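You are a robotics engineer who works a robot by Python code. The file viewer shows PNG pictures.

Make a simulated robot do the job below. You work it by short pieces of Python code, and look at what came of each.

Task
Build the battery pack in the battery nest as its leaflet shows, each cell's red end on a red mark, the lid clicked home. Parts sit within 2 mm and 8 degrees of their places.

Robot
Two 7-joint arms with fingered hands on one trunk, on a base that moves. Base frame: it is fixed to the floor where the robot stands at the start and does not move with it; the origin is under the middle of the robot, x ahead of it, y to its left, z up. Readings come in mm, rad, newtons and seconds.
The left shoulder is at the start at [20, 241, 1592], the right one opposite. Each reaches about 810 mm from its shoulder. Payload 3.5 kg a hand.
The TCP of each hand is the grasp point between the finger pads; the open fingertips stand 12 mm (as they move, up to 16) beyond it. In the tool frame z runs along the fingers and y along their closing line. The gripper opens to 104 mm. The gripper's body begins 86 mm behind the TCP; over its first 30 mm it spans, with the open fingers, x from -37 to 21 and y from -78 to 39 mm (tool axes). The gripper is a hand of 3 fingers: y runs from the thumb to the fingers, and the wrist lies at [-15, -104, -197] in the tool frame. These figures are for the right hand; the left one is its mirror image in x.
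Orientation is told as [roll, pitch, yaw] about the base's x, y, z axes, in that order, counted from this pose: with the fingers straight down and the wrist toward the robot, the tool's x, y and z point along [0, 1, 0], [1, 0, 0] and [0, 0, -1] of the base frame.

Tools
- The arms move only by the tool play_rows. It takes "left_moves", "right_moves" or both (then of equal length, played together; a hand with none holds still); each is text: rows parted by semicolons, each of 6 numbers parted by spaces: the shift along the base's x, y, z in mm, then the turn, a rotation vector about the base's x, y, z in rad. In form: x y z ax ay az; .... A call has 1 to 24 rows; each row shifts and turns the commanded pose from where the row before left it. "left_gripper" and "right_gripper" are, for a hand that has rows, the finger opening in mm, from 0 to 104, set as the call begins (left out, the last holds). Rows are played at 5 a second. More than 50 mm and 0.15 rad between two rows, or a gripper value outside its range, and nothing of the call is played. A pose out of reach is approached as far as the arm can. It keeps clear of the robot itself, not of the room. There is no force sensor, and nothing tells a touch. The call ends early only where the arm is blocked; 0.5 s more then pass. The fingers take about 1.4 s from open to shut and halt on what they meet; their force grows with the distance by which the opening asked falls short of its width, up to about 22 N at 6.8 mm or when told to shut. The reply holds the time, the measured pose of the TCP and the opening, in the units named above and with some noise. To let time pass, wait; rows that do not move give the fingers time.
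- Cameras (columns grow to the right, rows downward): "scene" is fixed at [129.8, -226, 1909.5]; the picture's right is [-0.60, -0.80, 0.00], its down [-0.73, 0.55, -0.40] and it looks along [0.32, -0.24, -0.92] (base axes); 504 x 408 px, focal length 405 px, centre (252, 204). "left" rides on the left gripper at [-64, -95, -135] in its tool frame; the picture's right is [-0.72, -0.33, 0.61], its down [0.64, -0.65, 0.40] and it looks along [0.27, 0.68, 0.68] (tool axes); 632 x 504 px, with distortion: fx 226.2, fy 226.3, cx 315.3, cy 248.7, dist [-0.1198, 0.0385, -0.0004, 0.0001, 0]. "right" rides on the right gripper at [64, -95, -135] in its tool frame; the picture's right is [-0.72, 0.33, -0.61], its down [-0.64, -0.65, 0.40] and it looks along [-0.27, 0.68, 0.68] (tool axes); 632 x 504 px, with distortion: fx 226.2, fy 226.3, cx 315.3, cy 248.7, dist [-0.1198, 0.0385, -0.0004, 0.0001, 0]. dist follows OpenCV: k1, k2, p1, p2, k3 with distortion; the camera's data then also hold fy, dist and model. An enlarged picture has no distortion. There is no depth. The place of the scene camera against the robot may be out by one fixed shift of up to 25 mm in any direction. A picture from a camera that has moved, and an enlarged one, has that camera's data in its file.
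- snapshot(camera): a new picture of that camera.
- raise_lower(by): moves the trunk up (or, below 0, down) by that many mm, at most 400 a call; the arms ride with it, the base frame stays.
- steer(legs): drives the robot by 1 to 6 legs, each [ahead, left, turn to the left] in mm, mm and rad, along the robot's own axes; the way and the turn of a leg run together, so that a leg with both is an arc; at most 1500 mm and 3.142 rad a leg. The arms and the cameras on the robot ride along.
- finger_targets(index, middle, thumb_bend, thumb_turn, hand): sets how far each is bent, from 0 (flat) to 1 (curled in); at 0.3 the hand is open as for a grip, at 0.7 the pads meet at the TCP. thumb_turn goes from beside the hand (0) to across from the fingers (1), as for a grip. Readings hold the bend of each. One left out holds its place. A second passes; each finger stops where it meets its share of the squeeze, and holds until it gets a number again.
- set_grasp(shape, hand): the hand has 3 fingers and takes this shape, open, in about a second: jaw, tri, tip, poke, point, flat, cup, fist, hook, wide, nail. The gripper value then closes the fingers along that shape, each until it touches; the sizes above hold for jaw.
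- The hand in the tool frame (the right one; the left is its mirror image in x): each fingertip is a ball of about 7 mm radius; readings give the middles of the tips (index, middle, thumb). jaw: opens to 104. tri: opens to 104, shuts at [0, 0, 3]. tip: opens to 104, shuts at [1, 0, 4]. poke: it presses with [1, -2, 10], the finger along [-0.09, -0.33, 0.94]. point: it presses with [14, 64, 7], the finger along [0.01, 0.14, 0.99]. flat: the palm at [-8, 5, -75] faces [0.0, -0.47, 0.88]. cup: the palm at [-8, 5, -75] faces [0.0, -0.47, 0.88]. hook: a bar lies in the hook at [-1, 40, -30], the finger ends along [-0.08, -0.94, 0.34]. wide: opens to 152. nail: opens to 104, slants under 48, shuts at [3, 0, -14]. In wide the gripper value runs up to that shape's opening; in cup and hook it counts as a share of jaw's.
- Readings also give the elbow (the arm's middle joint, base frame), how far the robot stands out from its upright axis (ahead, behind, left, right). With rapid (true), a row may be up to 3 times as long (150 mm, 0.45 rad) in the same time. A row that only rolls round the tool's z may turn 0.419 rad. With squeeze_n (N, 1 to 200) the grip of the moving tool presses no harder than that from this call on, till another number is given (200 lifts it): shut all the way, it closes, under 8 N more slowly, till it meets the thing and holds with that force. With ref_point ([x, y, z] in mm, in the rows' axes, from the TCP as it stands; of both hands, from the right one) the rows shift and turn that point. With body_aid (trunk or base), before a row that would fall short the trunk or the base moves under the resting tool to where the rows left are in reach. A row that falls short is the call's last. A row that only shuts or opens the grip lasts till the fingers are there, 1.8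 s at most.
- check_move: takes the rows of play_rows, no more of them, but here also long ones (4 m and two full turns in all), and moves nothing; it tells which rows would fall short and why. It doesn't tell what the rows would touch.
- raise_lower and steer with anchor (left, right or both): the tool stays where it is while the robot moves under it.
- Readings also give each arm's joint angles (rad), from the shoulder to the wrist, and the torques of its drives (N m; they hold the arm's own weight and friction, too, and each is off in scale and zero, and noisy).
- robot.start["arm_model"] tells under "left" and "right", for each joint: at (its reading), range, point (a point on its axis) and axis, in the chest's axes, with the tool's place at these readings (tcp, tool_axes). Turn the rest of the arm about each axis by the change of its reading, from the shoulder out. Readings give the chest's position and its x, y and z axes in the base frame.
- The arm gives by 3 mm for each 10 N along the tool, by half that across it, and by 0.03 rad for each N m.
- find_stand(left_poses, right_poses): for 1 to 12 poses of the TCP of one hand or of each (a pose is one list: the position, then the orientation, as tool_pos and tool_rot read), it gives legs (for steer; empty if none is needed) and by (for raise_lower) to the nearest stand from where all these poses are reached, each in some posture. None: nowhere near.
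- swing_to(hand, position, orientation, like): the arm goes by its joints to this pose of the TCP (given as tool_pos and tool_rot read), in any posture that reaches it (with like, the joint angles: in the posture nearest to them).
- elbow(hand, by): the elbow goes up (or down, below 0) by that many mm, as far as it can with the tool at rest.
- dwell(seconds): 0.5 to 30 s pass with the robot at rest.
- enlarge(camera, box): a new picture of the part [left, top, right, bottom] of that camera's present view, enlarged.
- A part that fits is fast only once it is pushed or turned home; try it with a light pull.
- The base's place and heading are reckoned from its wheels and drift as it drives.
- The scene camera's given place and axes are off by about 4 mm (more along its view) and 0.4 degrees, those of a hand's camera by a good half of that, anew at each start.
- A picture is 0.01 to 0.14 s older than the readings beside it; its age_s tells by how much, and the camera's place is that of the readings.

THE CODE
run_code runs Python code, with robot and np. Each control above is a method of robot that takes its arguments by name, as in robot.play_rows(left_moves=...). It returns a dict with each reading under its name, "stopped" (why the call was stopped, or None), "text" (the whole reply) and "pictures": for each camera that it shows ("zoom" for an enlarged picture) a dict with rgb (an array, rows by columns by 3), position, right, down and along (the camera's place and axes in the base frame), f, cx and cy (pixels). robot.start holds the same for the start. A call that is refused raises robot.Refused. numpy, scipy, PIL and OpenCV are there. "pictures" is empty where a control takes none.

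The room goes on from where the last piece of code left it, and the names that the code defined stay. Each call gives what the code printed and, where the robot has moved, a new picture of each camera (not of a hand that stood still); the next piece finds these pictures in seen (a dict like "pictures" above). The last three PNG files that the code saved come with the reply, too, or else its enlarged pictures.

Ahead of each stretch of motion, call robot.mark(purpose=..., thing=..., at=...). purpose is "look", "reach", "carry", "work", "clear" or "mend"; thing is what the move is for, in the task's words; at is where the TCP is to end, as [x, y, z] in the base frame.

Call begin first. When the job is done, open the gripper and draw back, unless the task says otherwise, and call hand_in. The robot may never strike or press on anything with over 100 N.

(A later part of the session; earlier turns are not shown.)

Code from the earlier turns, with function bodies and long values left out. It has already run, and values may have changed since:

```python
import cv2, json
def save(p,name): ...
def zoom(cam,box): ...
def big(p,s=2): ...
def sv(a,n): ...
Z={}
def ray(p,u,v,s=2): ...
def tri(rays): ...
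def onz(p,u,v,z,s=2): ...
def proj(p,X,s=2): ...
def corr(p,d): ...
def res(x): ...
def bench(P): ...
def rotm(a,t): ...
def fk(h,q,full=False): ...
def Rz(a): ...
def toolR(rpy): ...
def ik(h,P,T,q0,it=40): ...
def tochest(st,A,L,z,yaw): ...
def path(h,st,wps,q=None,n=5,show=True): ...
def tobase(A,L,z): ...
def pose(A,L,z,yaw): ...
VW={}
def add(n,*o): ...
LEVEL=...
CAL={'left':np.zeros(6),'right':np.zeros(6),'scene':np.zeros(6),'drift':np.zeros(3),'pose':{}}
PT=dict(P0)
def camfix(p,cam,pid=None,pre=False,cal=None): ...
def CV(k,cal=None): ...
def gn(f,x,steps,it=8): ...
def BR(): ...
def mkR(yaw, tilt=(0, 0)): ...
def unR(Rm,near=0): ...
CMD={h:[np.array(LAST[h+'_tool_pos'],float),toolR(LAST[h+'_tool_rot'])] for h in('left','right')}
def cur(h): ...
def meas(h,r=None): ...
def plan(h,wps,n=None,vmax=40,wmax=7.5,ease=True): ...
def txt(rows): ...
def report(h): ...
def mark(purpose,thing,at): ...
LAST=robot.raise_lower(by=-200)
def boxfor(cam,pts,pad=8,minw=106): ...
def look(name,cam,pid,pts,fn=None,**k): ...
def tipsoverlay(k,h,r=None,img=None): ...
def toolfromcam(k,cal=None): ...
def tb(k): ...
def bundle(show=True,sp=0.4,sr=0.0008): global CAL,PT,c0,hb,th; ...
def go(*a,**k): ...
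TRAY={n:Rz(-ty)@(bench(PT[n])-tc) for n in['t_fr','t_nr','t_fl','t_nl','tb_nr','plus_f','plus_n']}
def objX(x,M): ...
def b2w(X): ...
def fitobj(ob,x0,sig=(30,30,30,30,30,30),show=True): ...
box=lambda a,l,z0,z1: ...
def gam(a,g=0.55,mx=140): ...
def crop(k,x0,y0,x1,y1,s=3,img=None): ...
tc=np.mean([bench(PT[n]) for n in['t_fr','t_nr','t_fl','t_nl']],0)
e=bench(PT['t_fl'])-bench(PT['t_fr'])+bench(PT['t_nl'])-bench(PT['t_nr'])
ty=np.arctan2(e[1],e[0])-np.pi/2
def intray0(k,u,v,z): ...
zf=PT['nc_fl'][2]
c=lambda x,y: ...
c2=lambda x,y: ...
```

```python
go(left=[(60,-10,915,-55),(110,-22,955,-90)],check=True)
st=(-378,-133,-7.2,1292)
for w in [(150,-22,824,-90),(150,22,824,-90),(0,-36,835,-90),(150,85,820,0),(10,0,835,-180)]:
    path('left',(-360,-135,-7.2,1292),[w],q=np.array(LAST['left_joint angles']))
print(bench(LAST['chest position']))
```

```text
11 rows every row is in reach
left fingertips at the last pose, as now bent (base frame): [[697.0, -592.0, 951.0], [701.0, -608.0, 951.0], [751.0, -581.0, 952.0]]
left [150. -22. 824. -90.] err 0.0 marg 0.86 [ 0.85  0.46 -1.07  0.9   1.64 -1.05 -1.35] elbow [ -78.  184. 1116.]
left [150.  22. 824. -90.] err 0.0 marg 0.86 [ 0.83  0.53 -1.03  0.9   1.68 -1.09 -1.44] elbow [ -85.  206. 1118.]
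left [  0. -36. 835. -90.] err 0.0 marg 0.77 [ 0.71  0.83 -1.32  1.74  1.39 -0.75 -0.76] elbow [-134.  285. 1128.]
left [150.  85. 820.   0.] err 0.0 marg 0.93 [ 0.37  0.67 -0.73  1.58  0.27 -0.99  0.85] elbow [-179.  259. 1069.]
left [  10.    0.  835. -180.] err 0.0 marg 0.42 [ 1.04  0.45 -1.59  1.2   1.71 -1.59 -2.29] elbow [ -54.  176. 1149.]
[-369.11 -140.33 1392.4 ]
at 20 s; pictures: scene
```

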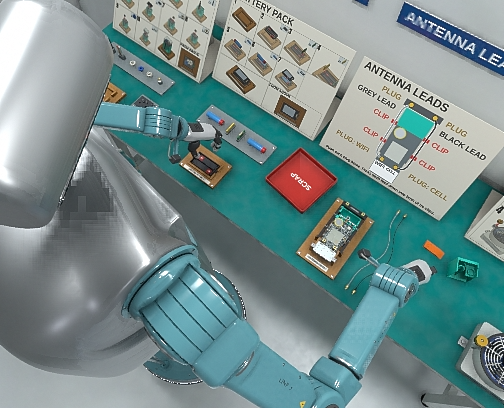

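```python
mark('reach','green board',(150,-23,824))
go(left=[(60,-10,915,-55),(110,-22,955,-90)],lg=18)
look('l17','left','L10',[bench(PT[n]) for n in LEVEL[1]],'a.png',pad=4)
look('l18','left','L10',[(183,-128,807),(117,-128,807),(183,60,807),(117,60,807)],'b.png',pad=4)
prev=LAST
LAST=robot.raise_lower(by=-100,anchor='right'); print(LAST['stopped'],LAST['text'])
CMD['left'][0]=CMD['left'][0]+[0,0,-100]
report('left');report('right')
```

```text
left cmd [110. -22. 955. -90.   0.   0.] meas-cmd [-0.86  0.59  0.8  -0.11 -0.06  0.  ] gap 15.6 q [0.923, 0.654, -1.248, 1.237, 1.721, -0.955, -1.164]
t 22.4 chest [468.3, -168.2, 1392.8]
None time: 24.5
left_tool_pos: [724.9, -589.8, 855.4]
left_tool_rot: [-0.002, -0.001, -2.839]
left_finger_gap: 15.6
left_shape: jaw
left_bend: [0.63, 0.63, 0.64, 1.0]
left_fingertips: [[-5.8, 14.7, 3.9], [11.5, 16.0, 3.6], [-0.6, -16.7, 3.1]]
left_joint angles: [0.698, 0.579, -0.789, 1.333, 1.396, -1.18, -1.119]
left_joint torques: [10.18, 3.22, 4.27, 3.98, 0.38, 0.15, 0.1]
left_elbow: [888.6, -302.1, 1089.1]
right_tool_pos: [107.8, -674.0, 930.1]
right_tool_rot: [0.001, 0.002, -1.786]
right_finger_gap: 103.5
right_shape: jaw
right_bend: [0.3, 0.3, 0.3, 0.97]
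right_fingertips: [[6.1, 59.0, 3.4], [-10.9, 59.6, 4.7], [0.2, -58.8, 2.6]]
right_joint angles: [0.033, 0.899, -0.024, 1.913, 0.499, -1.227, 0.721]
right_joint torques: [6.98, 8.73, 4.82, 3.37, -0.32, 0.44, -0.04]
right_elbow: [8.0, -310.9, 1099.9]
trunk travel left (down, up): [-386.0, 368.0]
robot x, y, heading: [465.1, -159.2, -1.384]
stands out: [523.0, 240.0, 466.0, 549.0]
chest position: [470.7, -183.8, 1291.5]
chest axes: [[0.1793, -0.9814, -0.069], [0.9837, 0.1797, 0.0], [0.0124, -0.0679, 0.9976]]
left cmd [110. -22. 855. -90.   0.   0.] meas-cmd [-0.39  1.07  0.4   0.   -0.06  0.11] gap 15.6 q [0.698, 0.579, -0.789, 1.333, 1.396, -1.18, -1.119]
right cmd [   6.74 -635.81  928.2   -29.66    0.11    0.07] meas-cmd [-0.61  0.72  1.9   0.    0.    0.  ] gap 103.5 q [0.033, 0.899, -0.024, 1.913, 0.499, -1.227, 0.721]
at 25 s; pictures: scene, left, a.png, b.png
```

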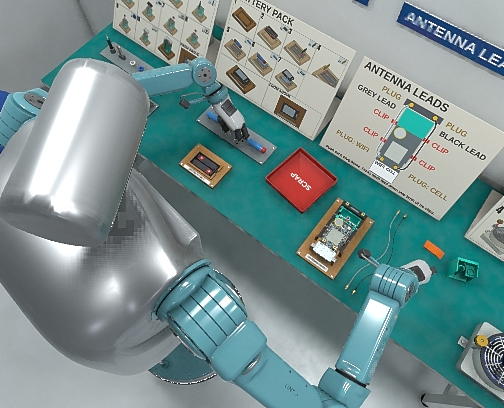

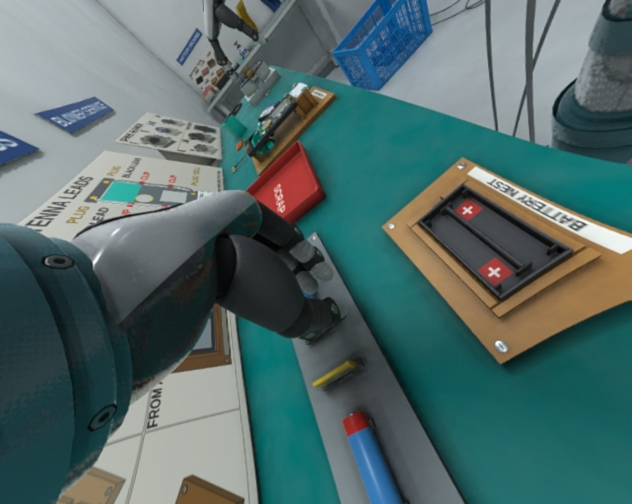

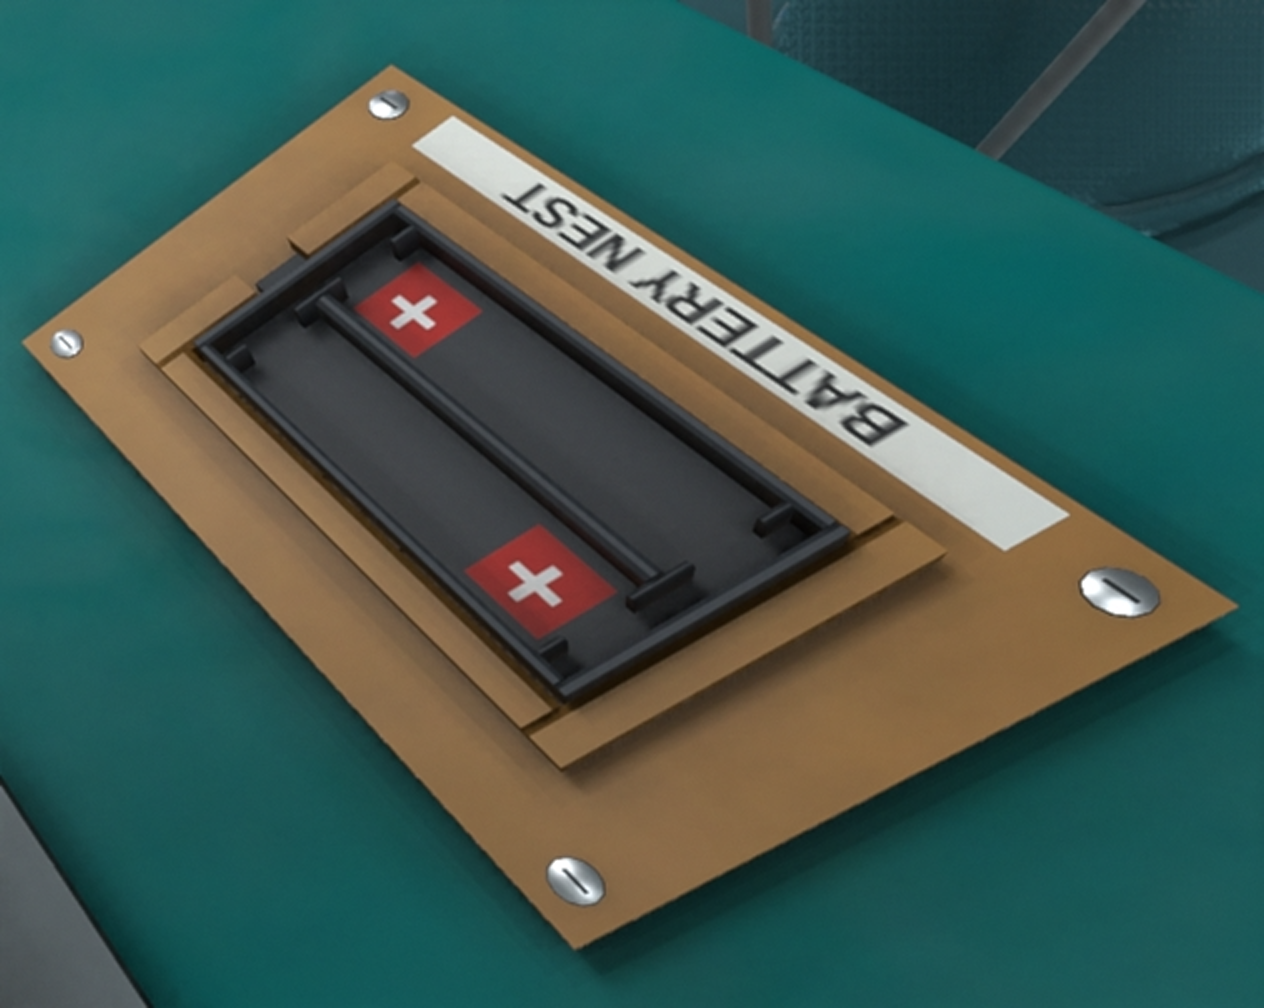

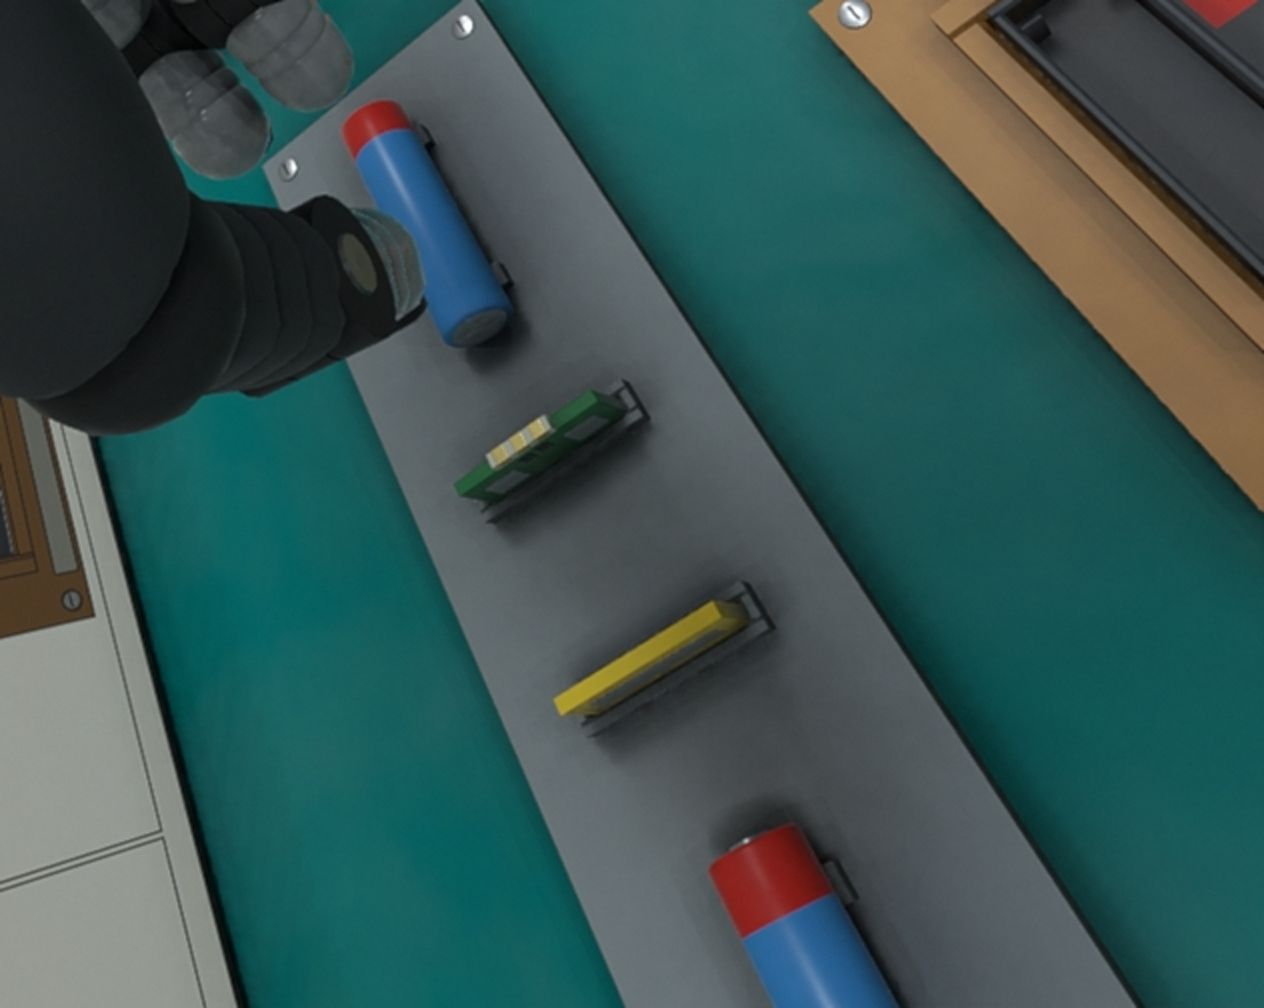

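```python
for n,u,v in [('ns_fr',67,343),('ns_nr',389,104),('ns_nl',1120,592),('ns_fl',576,881),('nc_fr',21,343),('nc_nr',391,64),('nc_nl',1240,606),('nc_fl',579,949),('w_fr',139,347),('w_fl',561,770),('w_nl',947,553)]: add(n,('l17',u,v))
for n,u,v in [('ps_nr',463,25),('ps_fr',289,169),('ns_fr',854,13),('nc_fr',808,13),('g_top_n',591,389),('g_top_f',454,486),('y_top_n',711,600),('y_top_f',554,698)]: add(n,('l18',u,v))
add('gl_n',('l18',599,402),('l6',602,433),('l1',404,432)); add('gl_f',('l18',461,497),('l6',499,401))
add('yl_n',('l18',721,617),('l6',484,590),('l1',173,476)); add('yl_f',('l18',561,716),('l6',387,546))
LEVEL+= [['g_top_n','g_top_f','gl_n','gl_f'],['y_top_n','y_top_f','yl_n','yl_f']]
add('Tp_f',('l17',535,580),('s8',451,297)); add('Tp_n',('l17',414,312),('s8',561,502),('l16',817,339)); LEVEL.append(['Tp_f','Tp_n'])
add('T_fr',('l17',194,345),('l16',626,48),('s8',727,411)); add('T_nr',('l17',396,202),('l16',986,241),('s8',582,567)); add('T_nl',('l17',849,533),('l16',540,955),('s8',274,353)); add('T_fl',('l17',565,702),('s8',423,199))
LEVEL.append(['T_fr','T_nr','T_nl','T_fl'])
# the far-seen tray corners were loose
look('l19','left','L11',[bench(PT[n]) for n in ['nc_fr','nc_nr','nc_fl']]+[(-30,48,818)],'a.png',pad=4)
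look('l20','left','L11',[(125,-30,807),(175,-30,807),(125,25,807),(175,25,824),(150,55,815)],'b.png',pad=4)
look('s9','scene','S',[(150,-22,815),(110,-22,860),(150,22,815)],'c.png',pad=8)
bundle()
for n in PT:
    if n[0] in 'gyTcp' or n[:2] in('nc','w_'): print(n,bench(PT[n]))
```

```text
chi2 366.8 n 430 th 17.372378841988365 c0 [ 712.14 -479.11  813.09] sd [0.31 0.31 0.53]
left [-0.94  1.34  3.88] [0.94 0.21 4.9 ] sd [0.29 0.33 0.5 ] [0.79 0.77 0.82]
right [ 3.89  0.23 -0.02] [0.35 1.13 0.43] sd [0.85 0.78 0.67] [1.3  1.43 1.45]
scene [11.65  0.03  2.04] [-0.16 -3.53  5.31] sd [1.79 2.05 0.92] [1.64 1.47 1.23]
{'L0': [0.0, -0.1, 0.2, -0.3, -0.8, 0.2], 'L1': [0.1, -0.1, 0.1, -0.0, -0.4, -0.7], 'L10': [-0.1, 0.3, 0.1, 0.1, 0.0, 0.3], 'L2': [0.4, 0.5, -0.1, 0.9, -0.6, 0.2], 'L3': [-1.0, -0.7, -0.0, -0.1, 1.0, -0.2], 'L4': [0.9, 0.2, -0.0, -0.1, 0.1, -0.2], 'L5': [-1.0, 0.5, -0.6, 0.5, 0.5, -0.3], 'L7': [0.3, 0.6, 0.8, 0.2, -0.2, 1.3], 'L8': [-0.7, -0.2, -0.3, 0.0, 0.4, -0.1], 'L9': [1.3, -1.1, -0.1, -0.8, -1.1, -0.5], 'R0': [0.0, 0.1, 0.0, 0.3, 0.3, -0.2], 'R1': [0.3, -0.1, -0.1, -0.0, -0.6, 0.2], 'R2': [-0.2, -0.0, 0.1, -0.1, 0.4, -0.1], 'R3': [-0.3, 0.3, 0.0, 0.1, 0.5, 0.0]}
tips [[0.1, -0.2], [-0.3, 0.4], [-0.8, 0.8], [1.0, -0.1], [-0.6, -0.3]]
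r0 [('w_nr', [1.5, -3.9])]
l12 [('ns_nl', [0.1, 4.0])]
nc_fl [ 46.86  68.08 813.01]
nc_fr [ 47.03 -68.03 812.96]
nc_nr [-46.92 -67.93 812.92]
nc_nl [-47.    67.91 812.94]
ps_fl [183.26 128.07 807.32]
ps_nl [116.92 128.   807.32]
ps_nr [ 116.86 -128.24  807.3 ]
plus_f [ 23.75 201.36 803.53]
plus_n [-13.3  163.95 803.53]
y_top_n [130.97  20.24 824.8 ]
y_top_f [168.88  20.17 824.82]
g_top_n [131.19 -23.57 824.52]
g_top_f [169.19 -23.73 824.51]
c1_tip [150.6   52.88 815.75]
c2_tip [ 149.27 -118.03  816.19]
ps_fr [ 182.55 -128.07  807.32]
w_fl [ 30.04  48.22 818.3 ]
w_nl [-29.77  48.22 818.29]
w_fr [ 29.62 -48.43 818.34]
w_nr [-29.75 -48.45 818.29]
gl_n [131.24 -20.91 824.53]
gl_f [169.   -20.9  824.53]
yl_n [131.03  23.1  824.79]
yl_f [169.13  23.28 824.81]
Tp_f [ 11.08  24.56 815.92]
Tp_n [-10.88 -23.1  815.88]
T_fr [ 22.23 -39.64 823.03]
T_nr [-22.77 -39.55 823.03]
T_nl [-22.82  41.21 823.01]
T_fl [ 22.58  41.53 823.  ]
at 25 s; pictures: a.png, b.png, c.png
```

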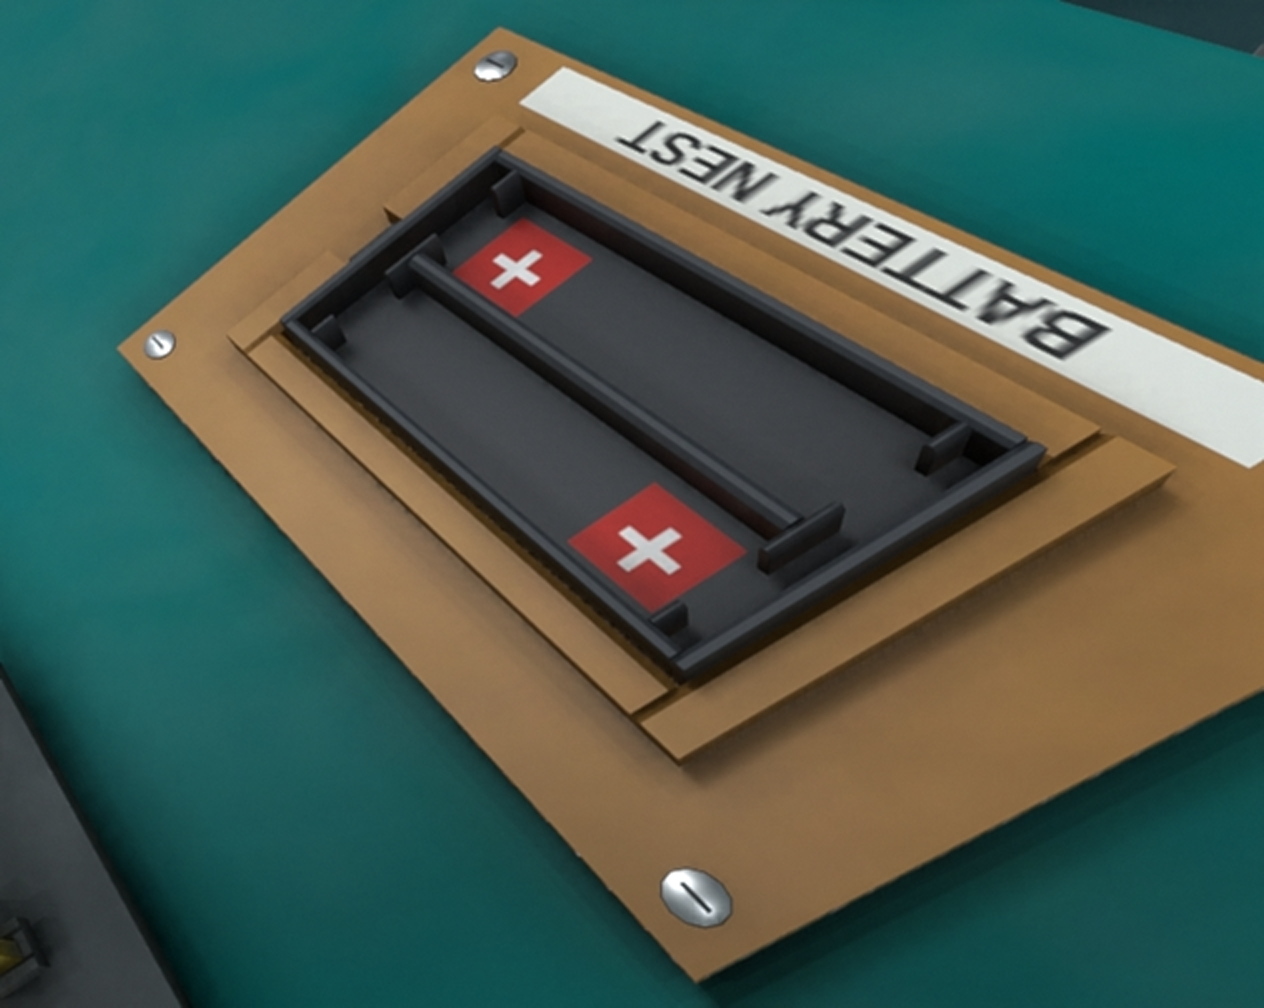

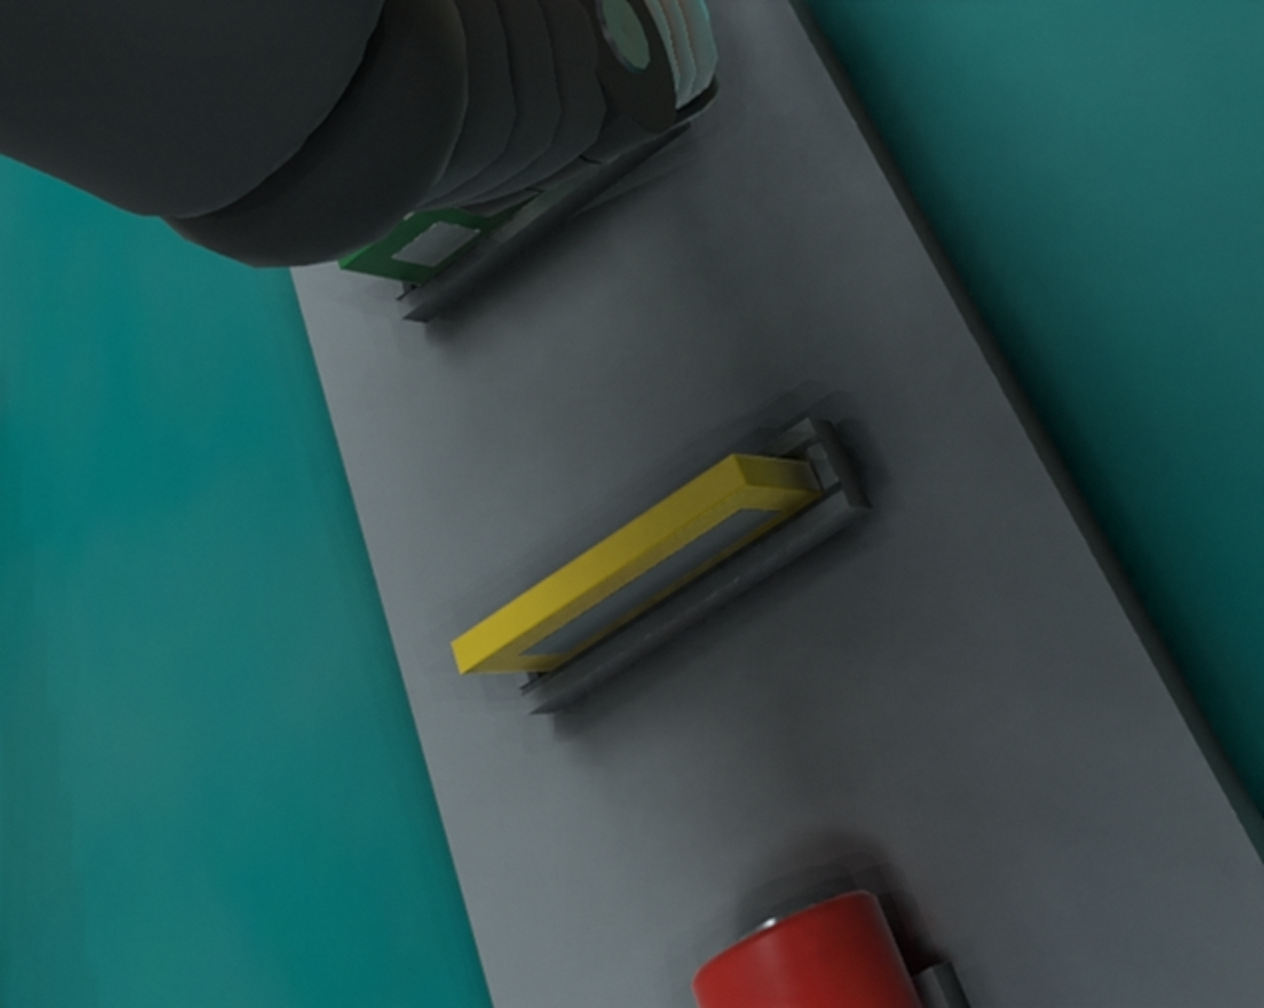

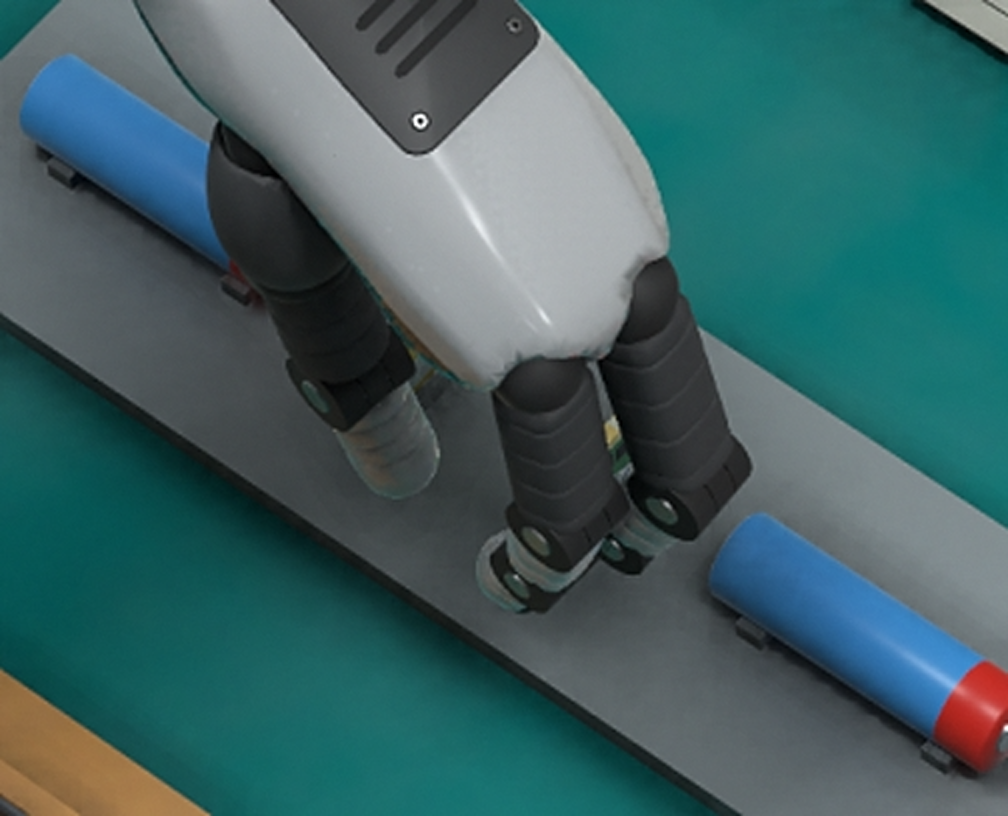

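```python
for n,u,v in [('ns_fr',159,344),('ns_nr',495,66),('ns_fl',696,897),('nc_fr',116,347),('nc_nr',498,26),('nc_fl',697,983),('w_fr',226,336),('w_fl',680,763),('w_nl',1176,467),('Tp_f',649,548),('Tp_n',517,269),('T_fr',282,318),('T_nr',495,146)]: add(n,('l19',u,v))
for n,u,v in [('y_top_n',733,453),('yl_n',746,485),('y_top_f',450,642),('yl_f',461,674),('gl_f',338,264)]: add(n,('l20',u,v))
bundle()
for n in PT:
    if n[0] in 'gyT' or n[:2] in('nc',): print(n,bench(PT[n]))
print(tb('l19'),meas('left'),cur('left'))
look('l21','left','L11',[(22,41,823),(-22,41,823),(0,30,815)],None,pad=4)
look('l22','left','L11',[(22,-41,823),(-22,-41,823),(0,-30,815)],None,pad=4,minw=80)
sv(gam(big(Z['l21']),1,120),'a.png');sv(gam(big(Z['l22']),1,120),'b.png')
```

```text
chi2 409.5 n 466 th 17.35464147715724 c0 [ 712.2  -478.8   813.24] sd [0.26 0.27 0.5 ]
left [-1.02  1.57  3.79] [1.06 0.46 5.01] sd [0.29 0.3  0.44] [0.77 0.76 0.81]
right [ 3.77  0.37 -0.36] [0.22 1.   0.62] sd [0.84 0.77 0.66] [1.29 1.43 1.44]
scene [11.63  0.08  2.  ] [-0.41 -3.39  5.54] sd [1.76 2.04 0.9 ] [1.62 1.45 1.22]
{'L0': [-0.0, -0.1, 0.2, -0.3, -0.8, 0.2], 'L1': [0.1, -0.1, 0.1, 0.1, -0.5, -0.7], 'L10': [-0.3, 0.6, 0.1, 0.3, 0.2, 0.1], 'L11': [0.3, -0.7, -0.4, -0.3, -0.4, 0.5], 'L2': [0.4, 0.5, -0.1, 0.9, -0.6, 0.2], 'L3': [-1.0, -0.7, -0.0, -0.2, 1.0, -0.4], 'L4': [0.8, 0.2, 0.1, -0.1, 0.1, -0.2], 'L5': [-1.0, 0.5, -0.6, 0.5, 0.5, -0.3], 'L7': [0.3, 0.6, 0.8, 0.2, -0.3, 1.3], 'L8': [-0.7, -0.2, -0.3, 0.1, 0.4, -0.1], 'L9': [1.2, -1.0, -0.0, -0.7, -1.1, -0.6], 'R0': [0.0, 0.1, 0.0, 0.3, 0.2, -0.2], 'R1': [0.3, -0.1, -0.1, -0.0, -0.7, 0.3], 'R2': [-0.2, -0.0, 0.1, -0.1, 0.5, -0.1], 'R3': [-0.3, 0.3, 0.0, 0.2, 0.5, -0.0]}
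tips [[0.1, -0.5], [-0.3, 0.0], [-0.4, 0.8], [1.4, -0.1], [-0.3, -0.3]]
r0 [('w_nr', [1.5, -4.0])]
l12 [('ns_nl', [0.0, 4.1])]
nc_fl [ 46.87  68.06 813.16]
nc_fr [ 46.99 -68.01 813.13]
nc_nr [-46.9  -67.91 813.08]
nc_nl [-46.99  67.9  813.1 ]
y_top_n [130.91  20.25 824.92]
y_top_f [168.89  20.18 824.94]
g_top_n [131.1  -23.55 824.73]
g_top_f [169.08 -23.71 824.73]
gl_n [131.15 -20.89 824.75]
gl_f [168.93 -21.27 824.76]
yl_n [131.    23.19 824.91]
yl_f [168.87  23.25 824.93]
Tp_f [ 11.17  24.62 815.78]
Tp_n [-10.76 -23.05 815.73]
T_fr [ 21.96 -39.62 823.45]
T_nr [-22.82 -39.58 823.43]
T_nl [-22.87  41.15 823.39]
T_fl [ 22.55  41.51 823.39]
[110.09 -22.12 856.22 -89.98  -0.2    0.15] [109.73 -20.98 855.4  -90.02  -0.06   0.11] [110.12 -22.06 855.   -90.02   0.     0.  ]
at 25 s; pictures: a.png, b.png
```

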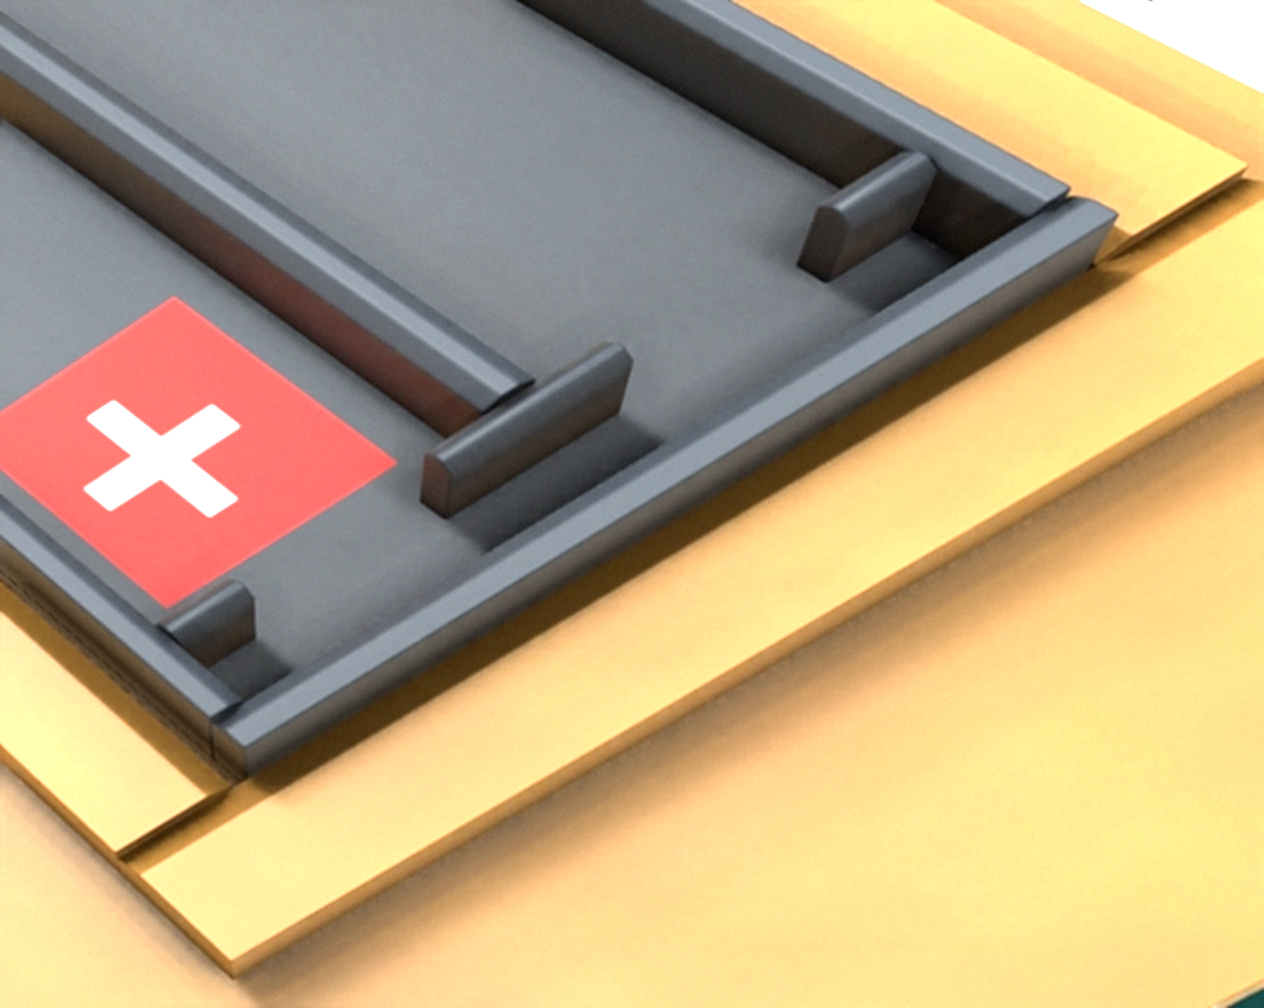

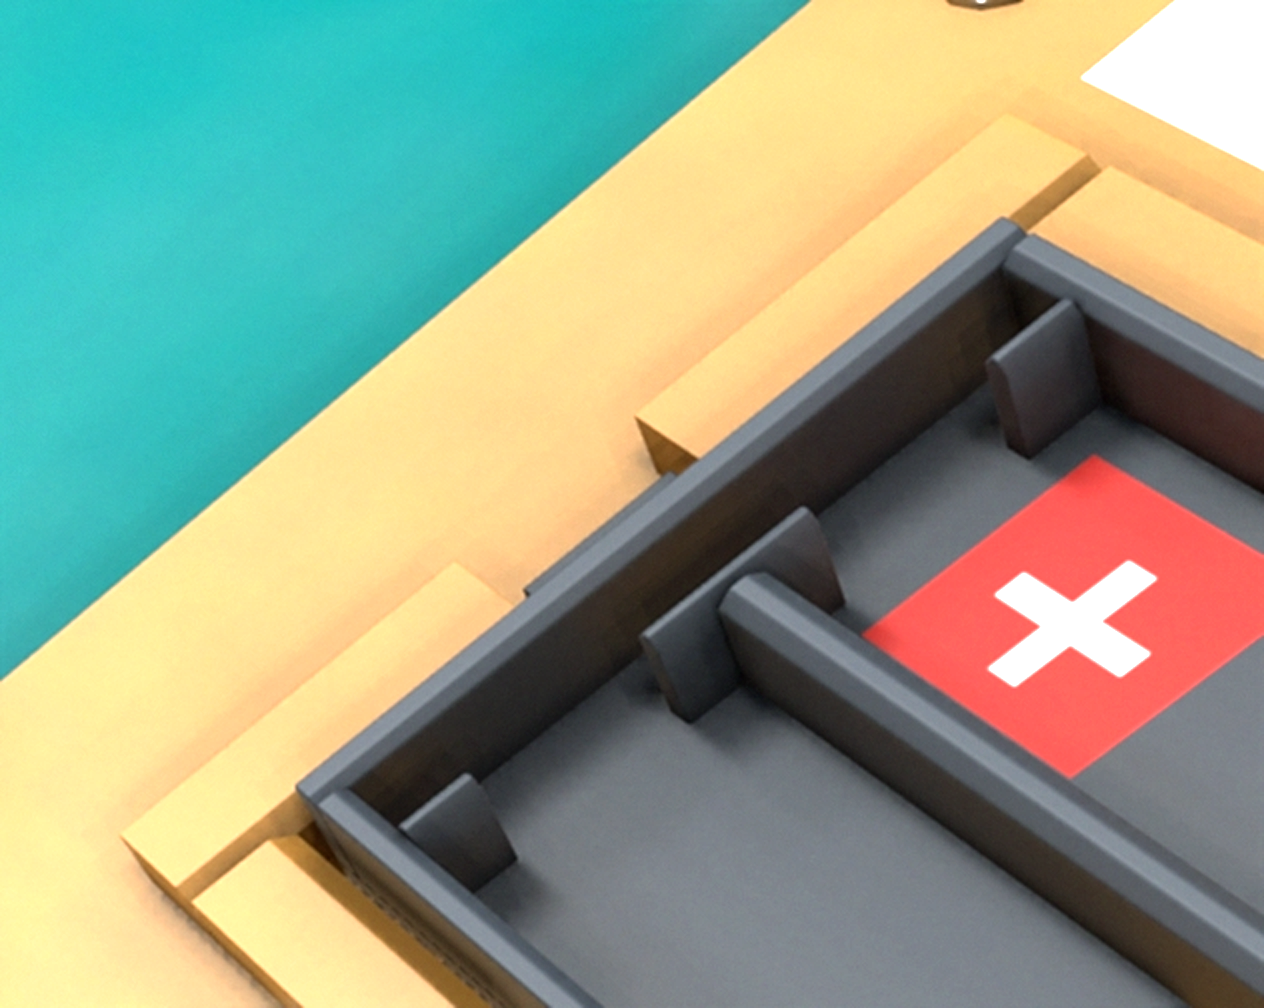

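```python
def T2(*o): 
    X,e=tri([ray(CV(k),u,v) for k,u,v in o]); return bench(X),e
c=lambda x,y:(590+x/3,20+y/3); c2=lambda x,y:(280+x/3,660+y/3)
print('R crib top far',T2(('l22',645,634),('l16',*c(392,430))))
print('R crib top near',T2(('l22',805,508),('l16',*c(626,565))))
print('R crib base near in',T2(('l22',845,604),('l16',*c(690,655))))
print('R frib base in',T2(('l22',518,859),('l16',*c(225,385))))
print('L crib top far',T2(('l21',433,455),('l16',*c2(300,133))))
print('L crib top near',T2(('l21',615,343),('l16',*c2(492,330))))
print('div top L',T2(('l21',515,385),('l16',*c2(402,195))))
print('div top R',T2(('l22',750,574),('l16',*c(468,520))))
print('T_nl',T2(('l21',1118,215),('l16',*c2(768,878))),'T_fl',bench(onz(CV('l21'),246,748,823.3)))
print('T_nr',T2(('l22',1003,217),('l16',*c(1183,645))),'T_fr',T2(('l22',297,789),('l16',*c(108,84))))
for zf in (815.6,):
  for k,uv in [('l21',(420,500)),('l21',(446,518)),('l21',(796,264)),('l21',(828,282)),('l21',(912,231)),('l22',(690,722)),('l22',(845,604)),('l22',(1029,457)),('l22',(1101,406)),('l22',(900,456)),('l22',(560,718)),('l22',(740,686)),('l16',c(712,622)),('l16',c2(540,452)),('l16',c2(606,357))]: print(k,bench(onz(CV(k),*uv,zf)))
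```

```text
R crib top far (array([  4.43, -33.46, 823.71]), [0.09, 0.09])
R crib top near (array([ -5.42, -33.46, 823.55]), [0.02, 0.02])
R crib base near in (array([ -5.18, -32.35, 815.29]), [0.02, 0.02])
R frib base in (array([ 15.73, -32.39, 815.34]), [0.07, 0.07])
L crib top far (array([  4.5 ,  34.44, 824.12]), [0.21, 0.21])
L crib top near (array([ -5.28,  34.57, 824.05]), [0.25, 0.25])
div top L (array([ -0.42,  33.56, 824.61]), [0.11, 0.11])
div top R (array([ -0.6 , -31.77, 824.95]), [0.31, 0.31])
T_nl (array([-22.7 ,  41.17, 823.84]), [0.01, 0.01]) T_fl [ 21.88  41.07 823.3 ]
T_nr (array([-22.76, -39.92, 823.79]), [0.18, 0.18]) T_fr (array([ 21.94, -39.7 , 823.58]), [0.03, 0.03])
l21 [  4.61  33.87 815.6 ]
l21 [  4.55  35.29 815.6 ]
l21 [-16.29  33.87 815.6 ]
l21 [-16.36  35.37 815.6 ]
l21 [-20.68  35.43 815.6 ]
l22 [  4.5  -32.29 815.6 ]
l22 [ -5.09 -32.14 815.6 ]
l22 [-16.42 -32.29 815.6 ]
l22 [-20.46 -32.04 815.6 ]
l22 [-13.   -37.31 815.6 ]
l22 [  8.49 -37.68 815.6 ]
l22 [  1.46 -32.14 815.6 ]
l16 [ -5.35 -33.75 815.6 ]
l16 [ -5.19  39.24 815.6 ]
l16 [ -5.39  35.14 815.6 ]
at 25 s; pictures: none, as the robot has not moved
```

```python
go(left=[(140,-23.2,849,-90,-2,0),(148.5,-23.2,838,-90,-2.5,0),(148.5,-23.2,824,-90,-2.5,0)],vmax=15)
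print(LAST['left_fingertips'])
look('l23','left','L12',[(125,-45,807),(172,-30,807),(125,25,807),(172,25,824)],'a.png',pad=4)
look('l24','left','L12',[bench(PT[n]) for n in ['nc_fr','nc_nr','nc_fl']]+[(-30,48,818)],'b.png',pad=4)
look('s10','scene','S',[(150,-22,815),(150,-22,850),(150,22,815)],'c.png',pad=8)
```

```text
left cmd [148.5 -23.2 824.  -90.   -2.5  -0. ] meas-cmd [ 0.2   0.52 -0.3  -0.42  0.21  0.19] gap 15.6 q [0.789, 0.429, -0.766, 0.941, 1.459, -1.176, -1.389]
t 25.9 chest [470.8, -184.1, 1291.6]
[[-5.8, 14.7, 3.9], [11.5, 16.0, 3.6], [-0.6, -16.7, 3.1]]
at 26 s; pictures: scene, left, a.png, b.png, c.png
```

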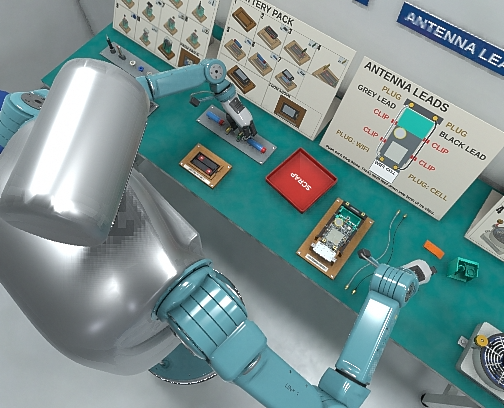

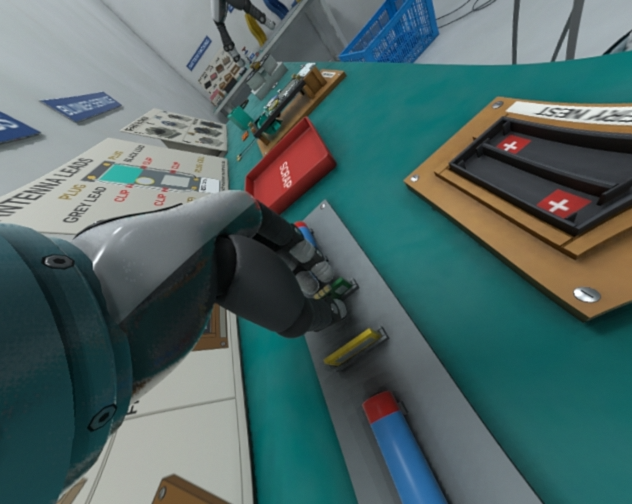

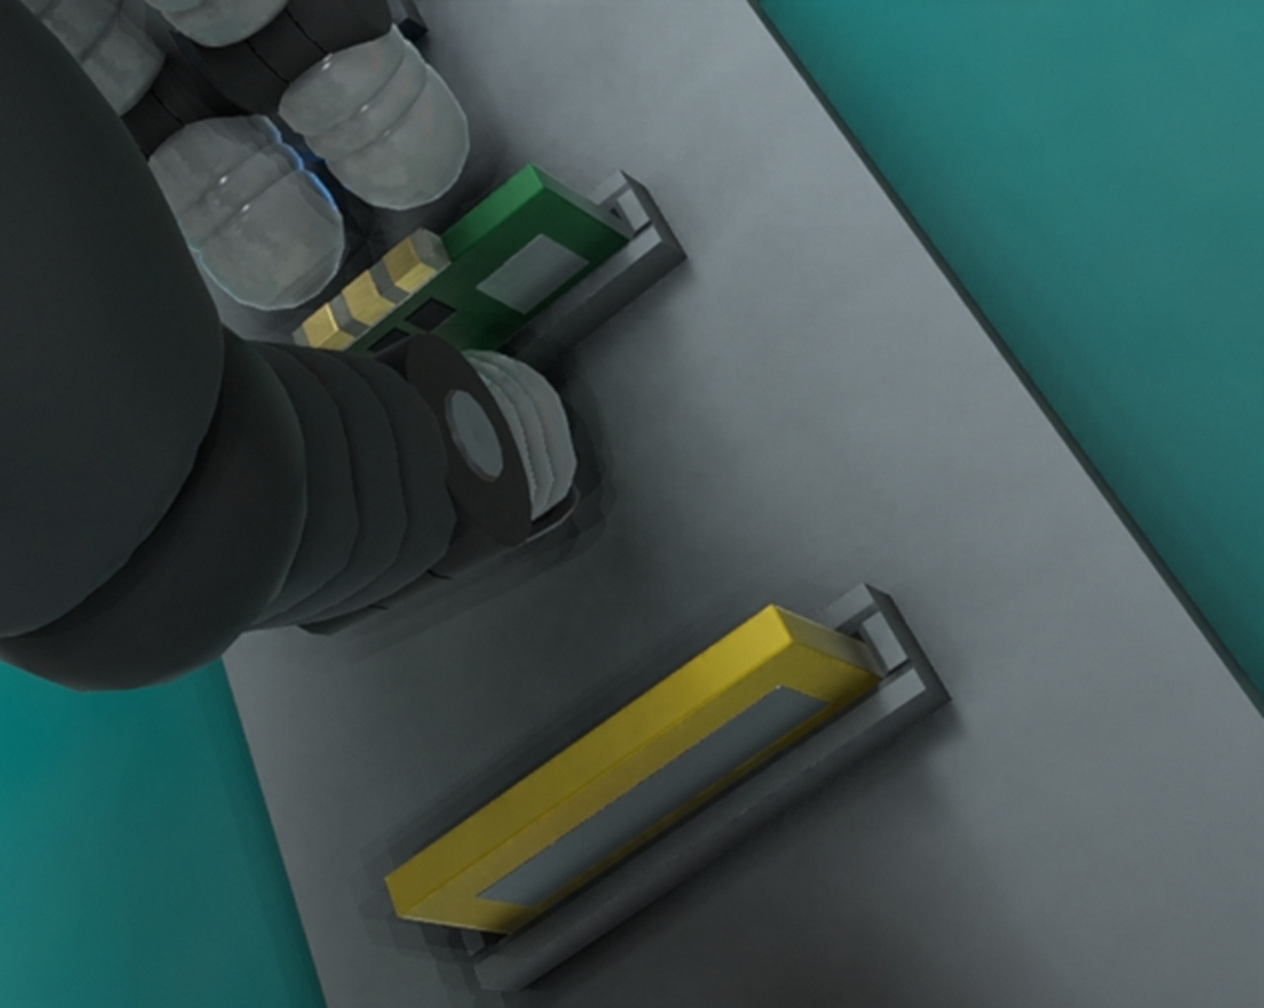

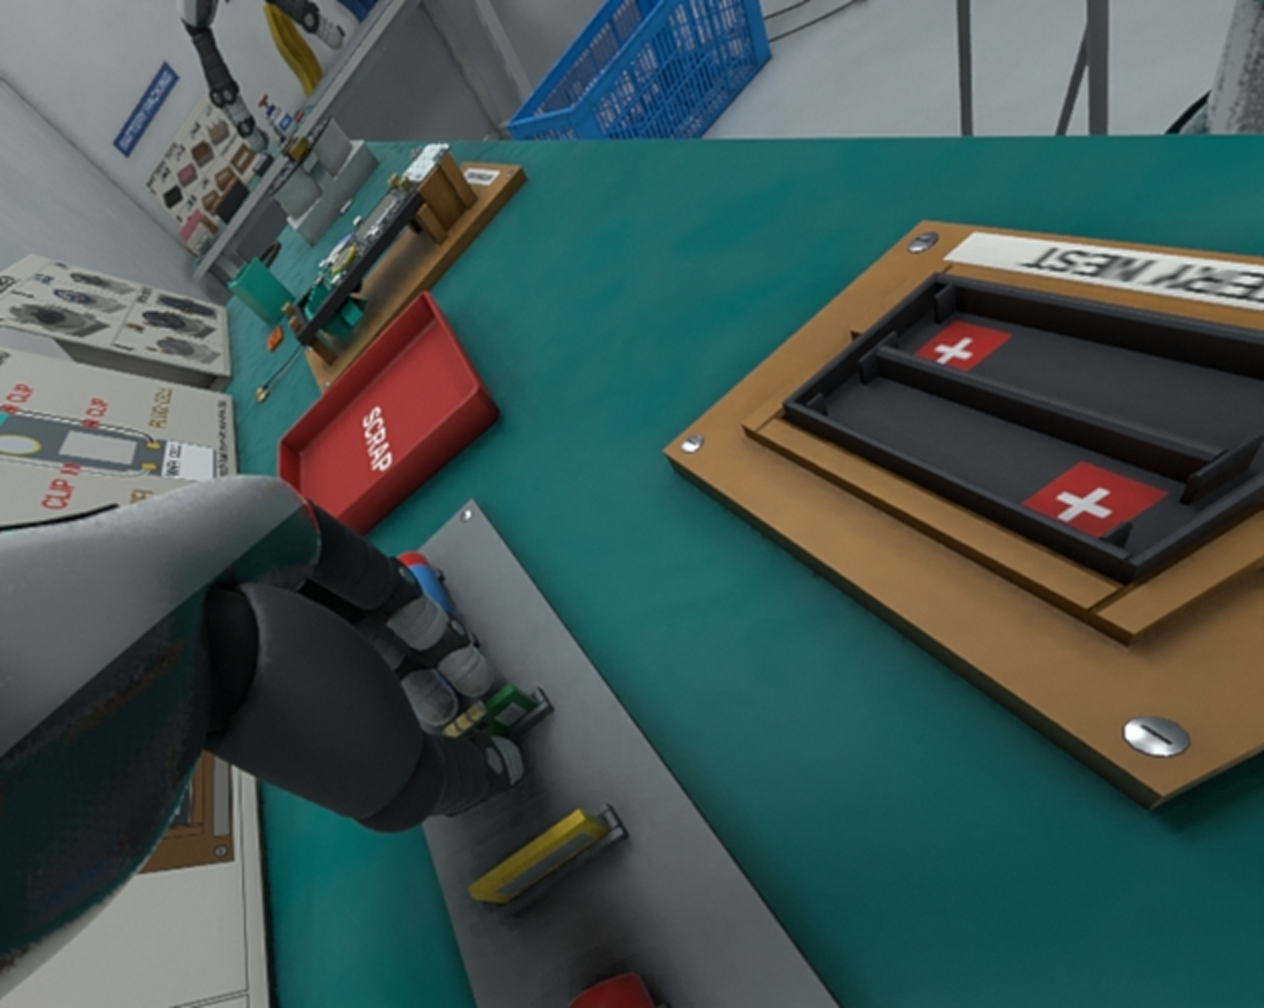

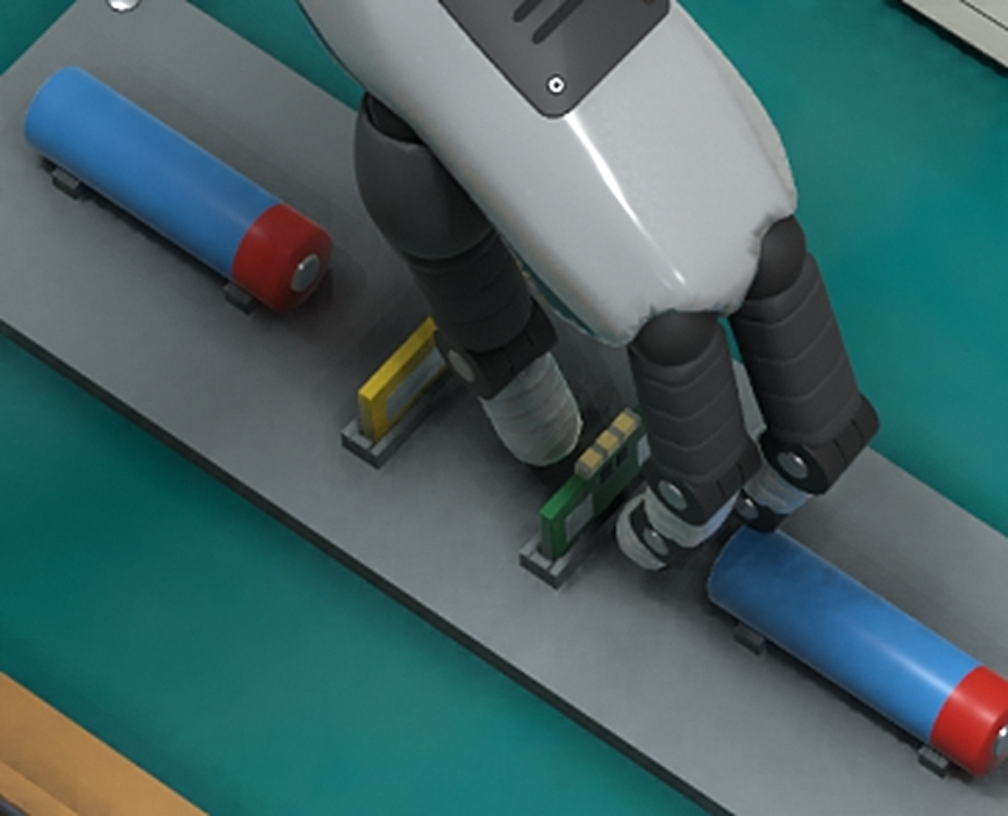

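```python
for n,u,v in [('g_top_n',530,164),('gl_n',543,188),('y_top_n',771,603),('yl_n',792,641),('y_top_f',384,879),('yl_f',397,916)]: add(n,('l23',u,v))
for n,u,v in [('ns_fr',692,444),('ns_nr',922,242),('ns_fl',1156,736),('nc_fr',663,452),('nc_fl',1163,795),('Tp_f',1083,504),('Tp_n',952,350),('ps_nr',467,515)]: add(n,('l24',u,v))
bundle(show=False)
for n in PT:
    if n[0] in 'gy': print(n,bench(PT[n]))
print(CAL['left'][:3],tb('l23'),meas('left'),cur('left'))
def tipsb(k,r=None):
    r=r or LAST; P,Rt=toolfromcam(k); return np.array([bench(P+Rt@np.array(t)) for t in r[VW[k][0]+'_fingertips']])
print(tipsb('l23'))
def circles(k,cs,rad=7,img=None,col=(255,255,0)):
    c=CV(k); img=big(Z[k]) if img is None else img
    for t in cs:
        P=tobase(*t); d=P-c['position']; d/=np.linalg.norm(d); a=np.cross(d,[0,0,1]);a/=np.linalg.norm(a);b=np.cross(d,a)
        pts=proj(c,[P+rad*(np.cos(x)*a+np.sin(x)*b) for x in np.linspace(0,6.283,60)])
        cv2.polylines(img,[(pts*16).astype(np.int32)],True,col,1,cv2.LINE_AA,4)
    return img
sv(circles('l23',tipsb('l23')),'a.png'); sv(circles('s10',tipsb('l23')),'b.png')
```

```text
y_top_n [130.92  20.23 824.62]
y_top_f [168.99  20.23 824.63]
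g_top_n [131.04 -23.62 824.51]
g_top_f [169.04 -23.71 824.49]
gl_n [131.09 -20.84 824.5 ]
gl_f [168.91 -21.25 824.52]
yl_n [130.96  23.22 824.61]
yl_f [168.97  23.18 824.62]
[-1.09  1.75  4.11] [148.2  -23.09 824.98 -90.32  -2.42   0.22] [148.6  -22.93 823.7  -90.42  -2.29   0.19] [148.4  -23.45 824.   -90.    -2.5   -0.  ]
[[142.3  -37.91 821.73]
 [159.59 -39.29 822.02]
 [147.68  -6.53 821.18]]
at 26 s; pictures: a.png, b.png
```

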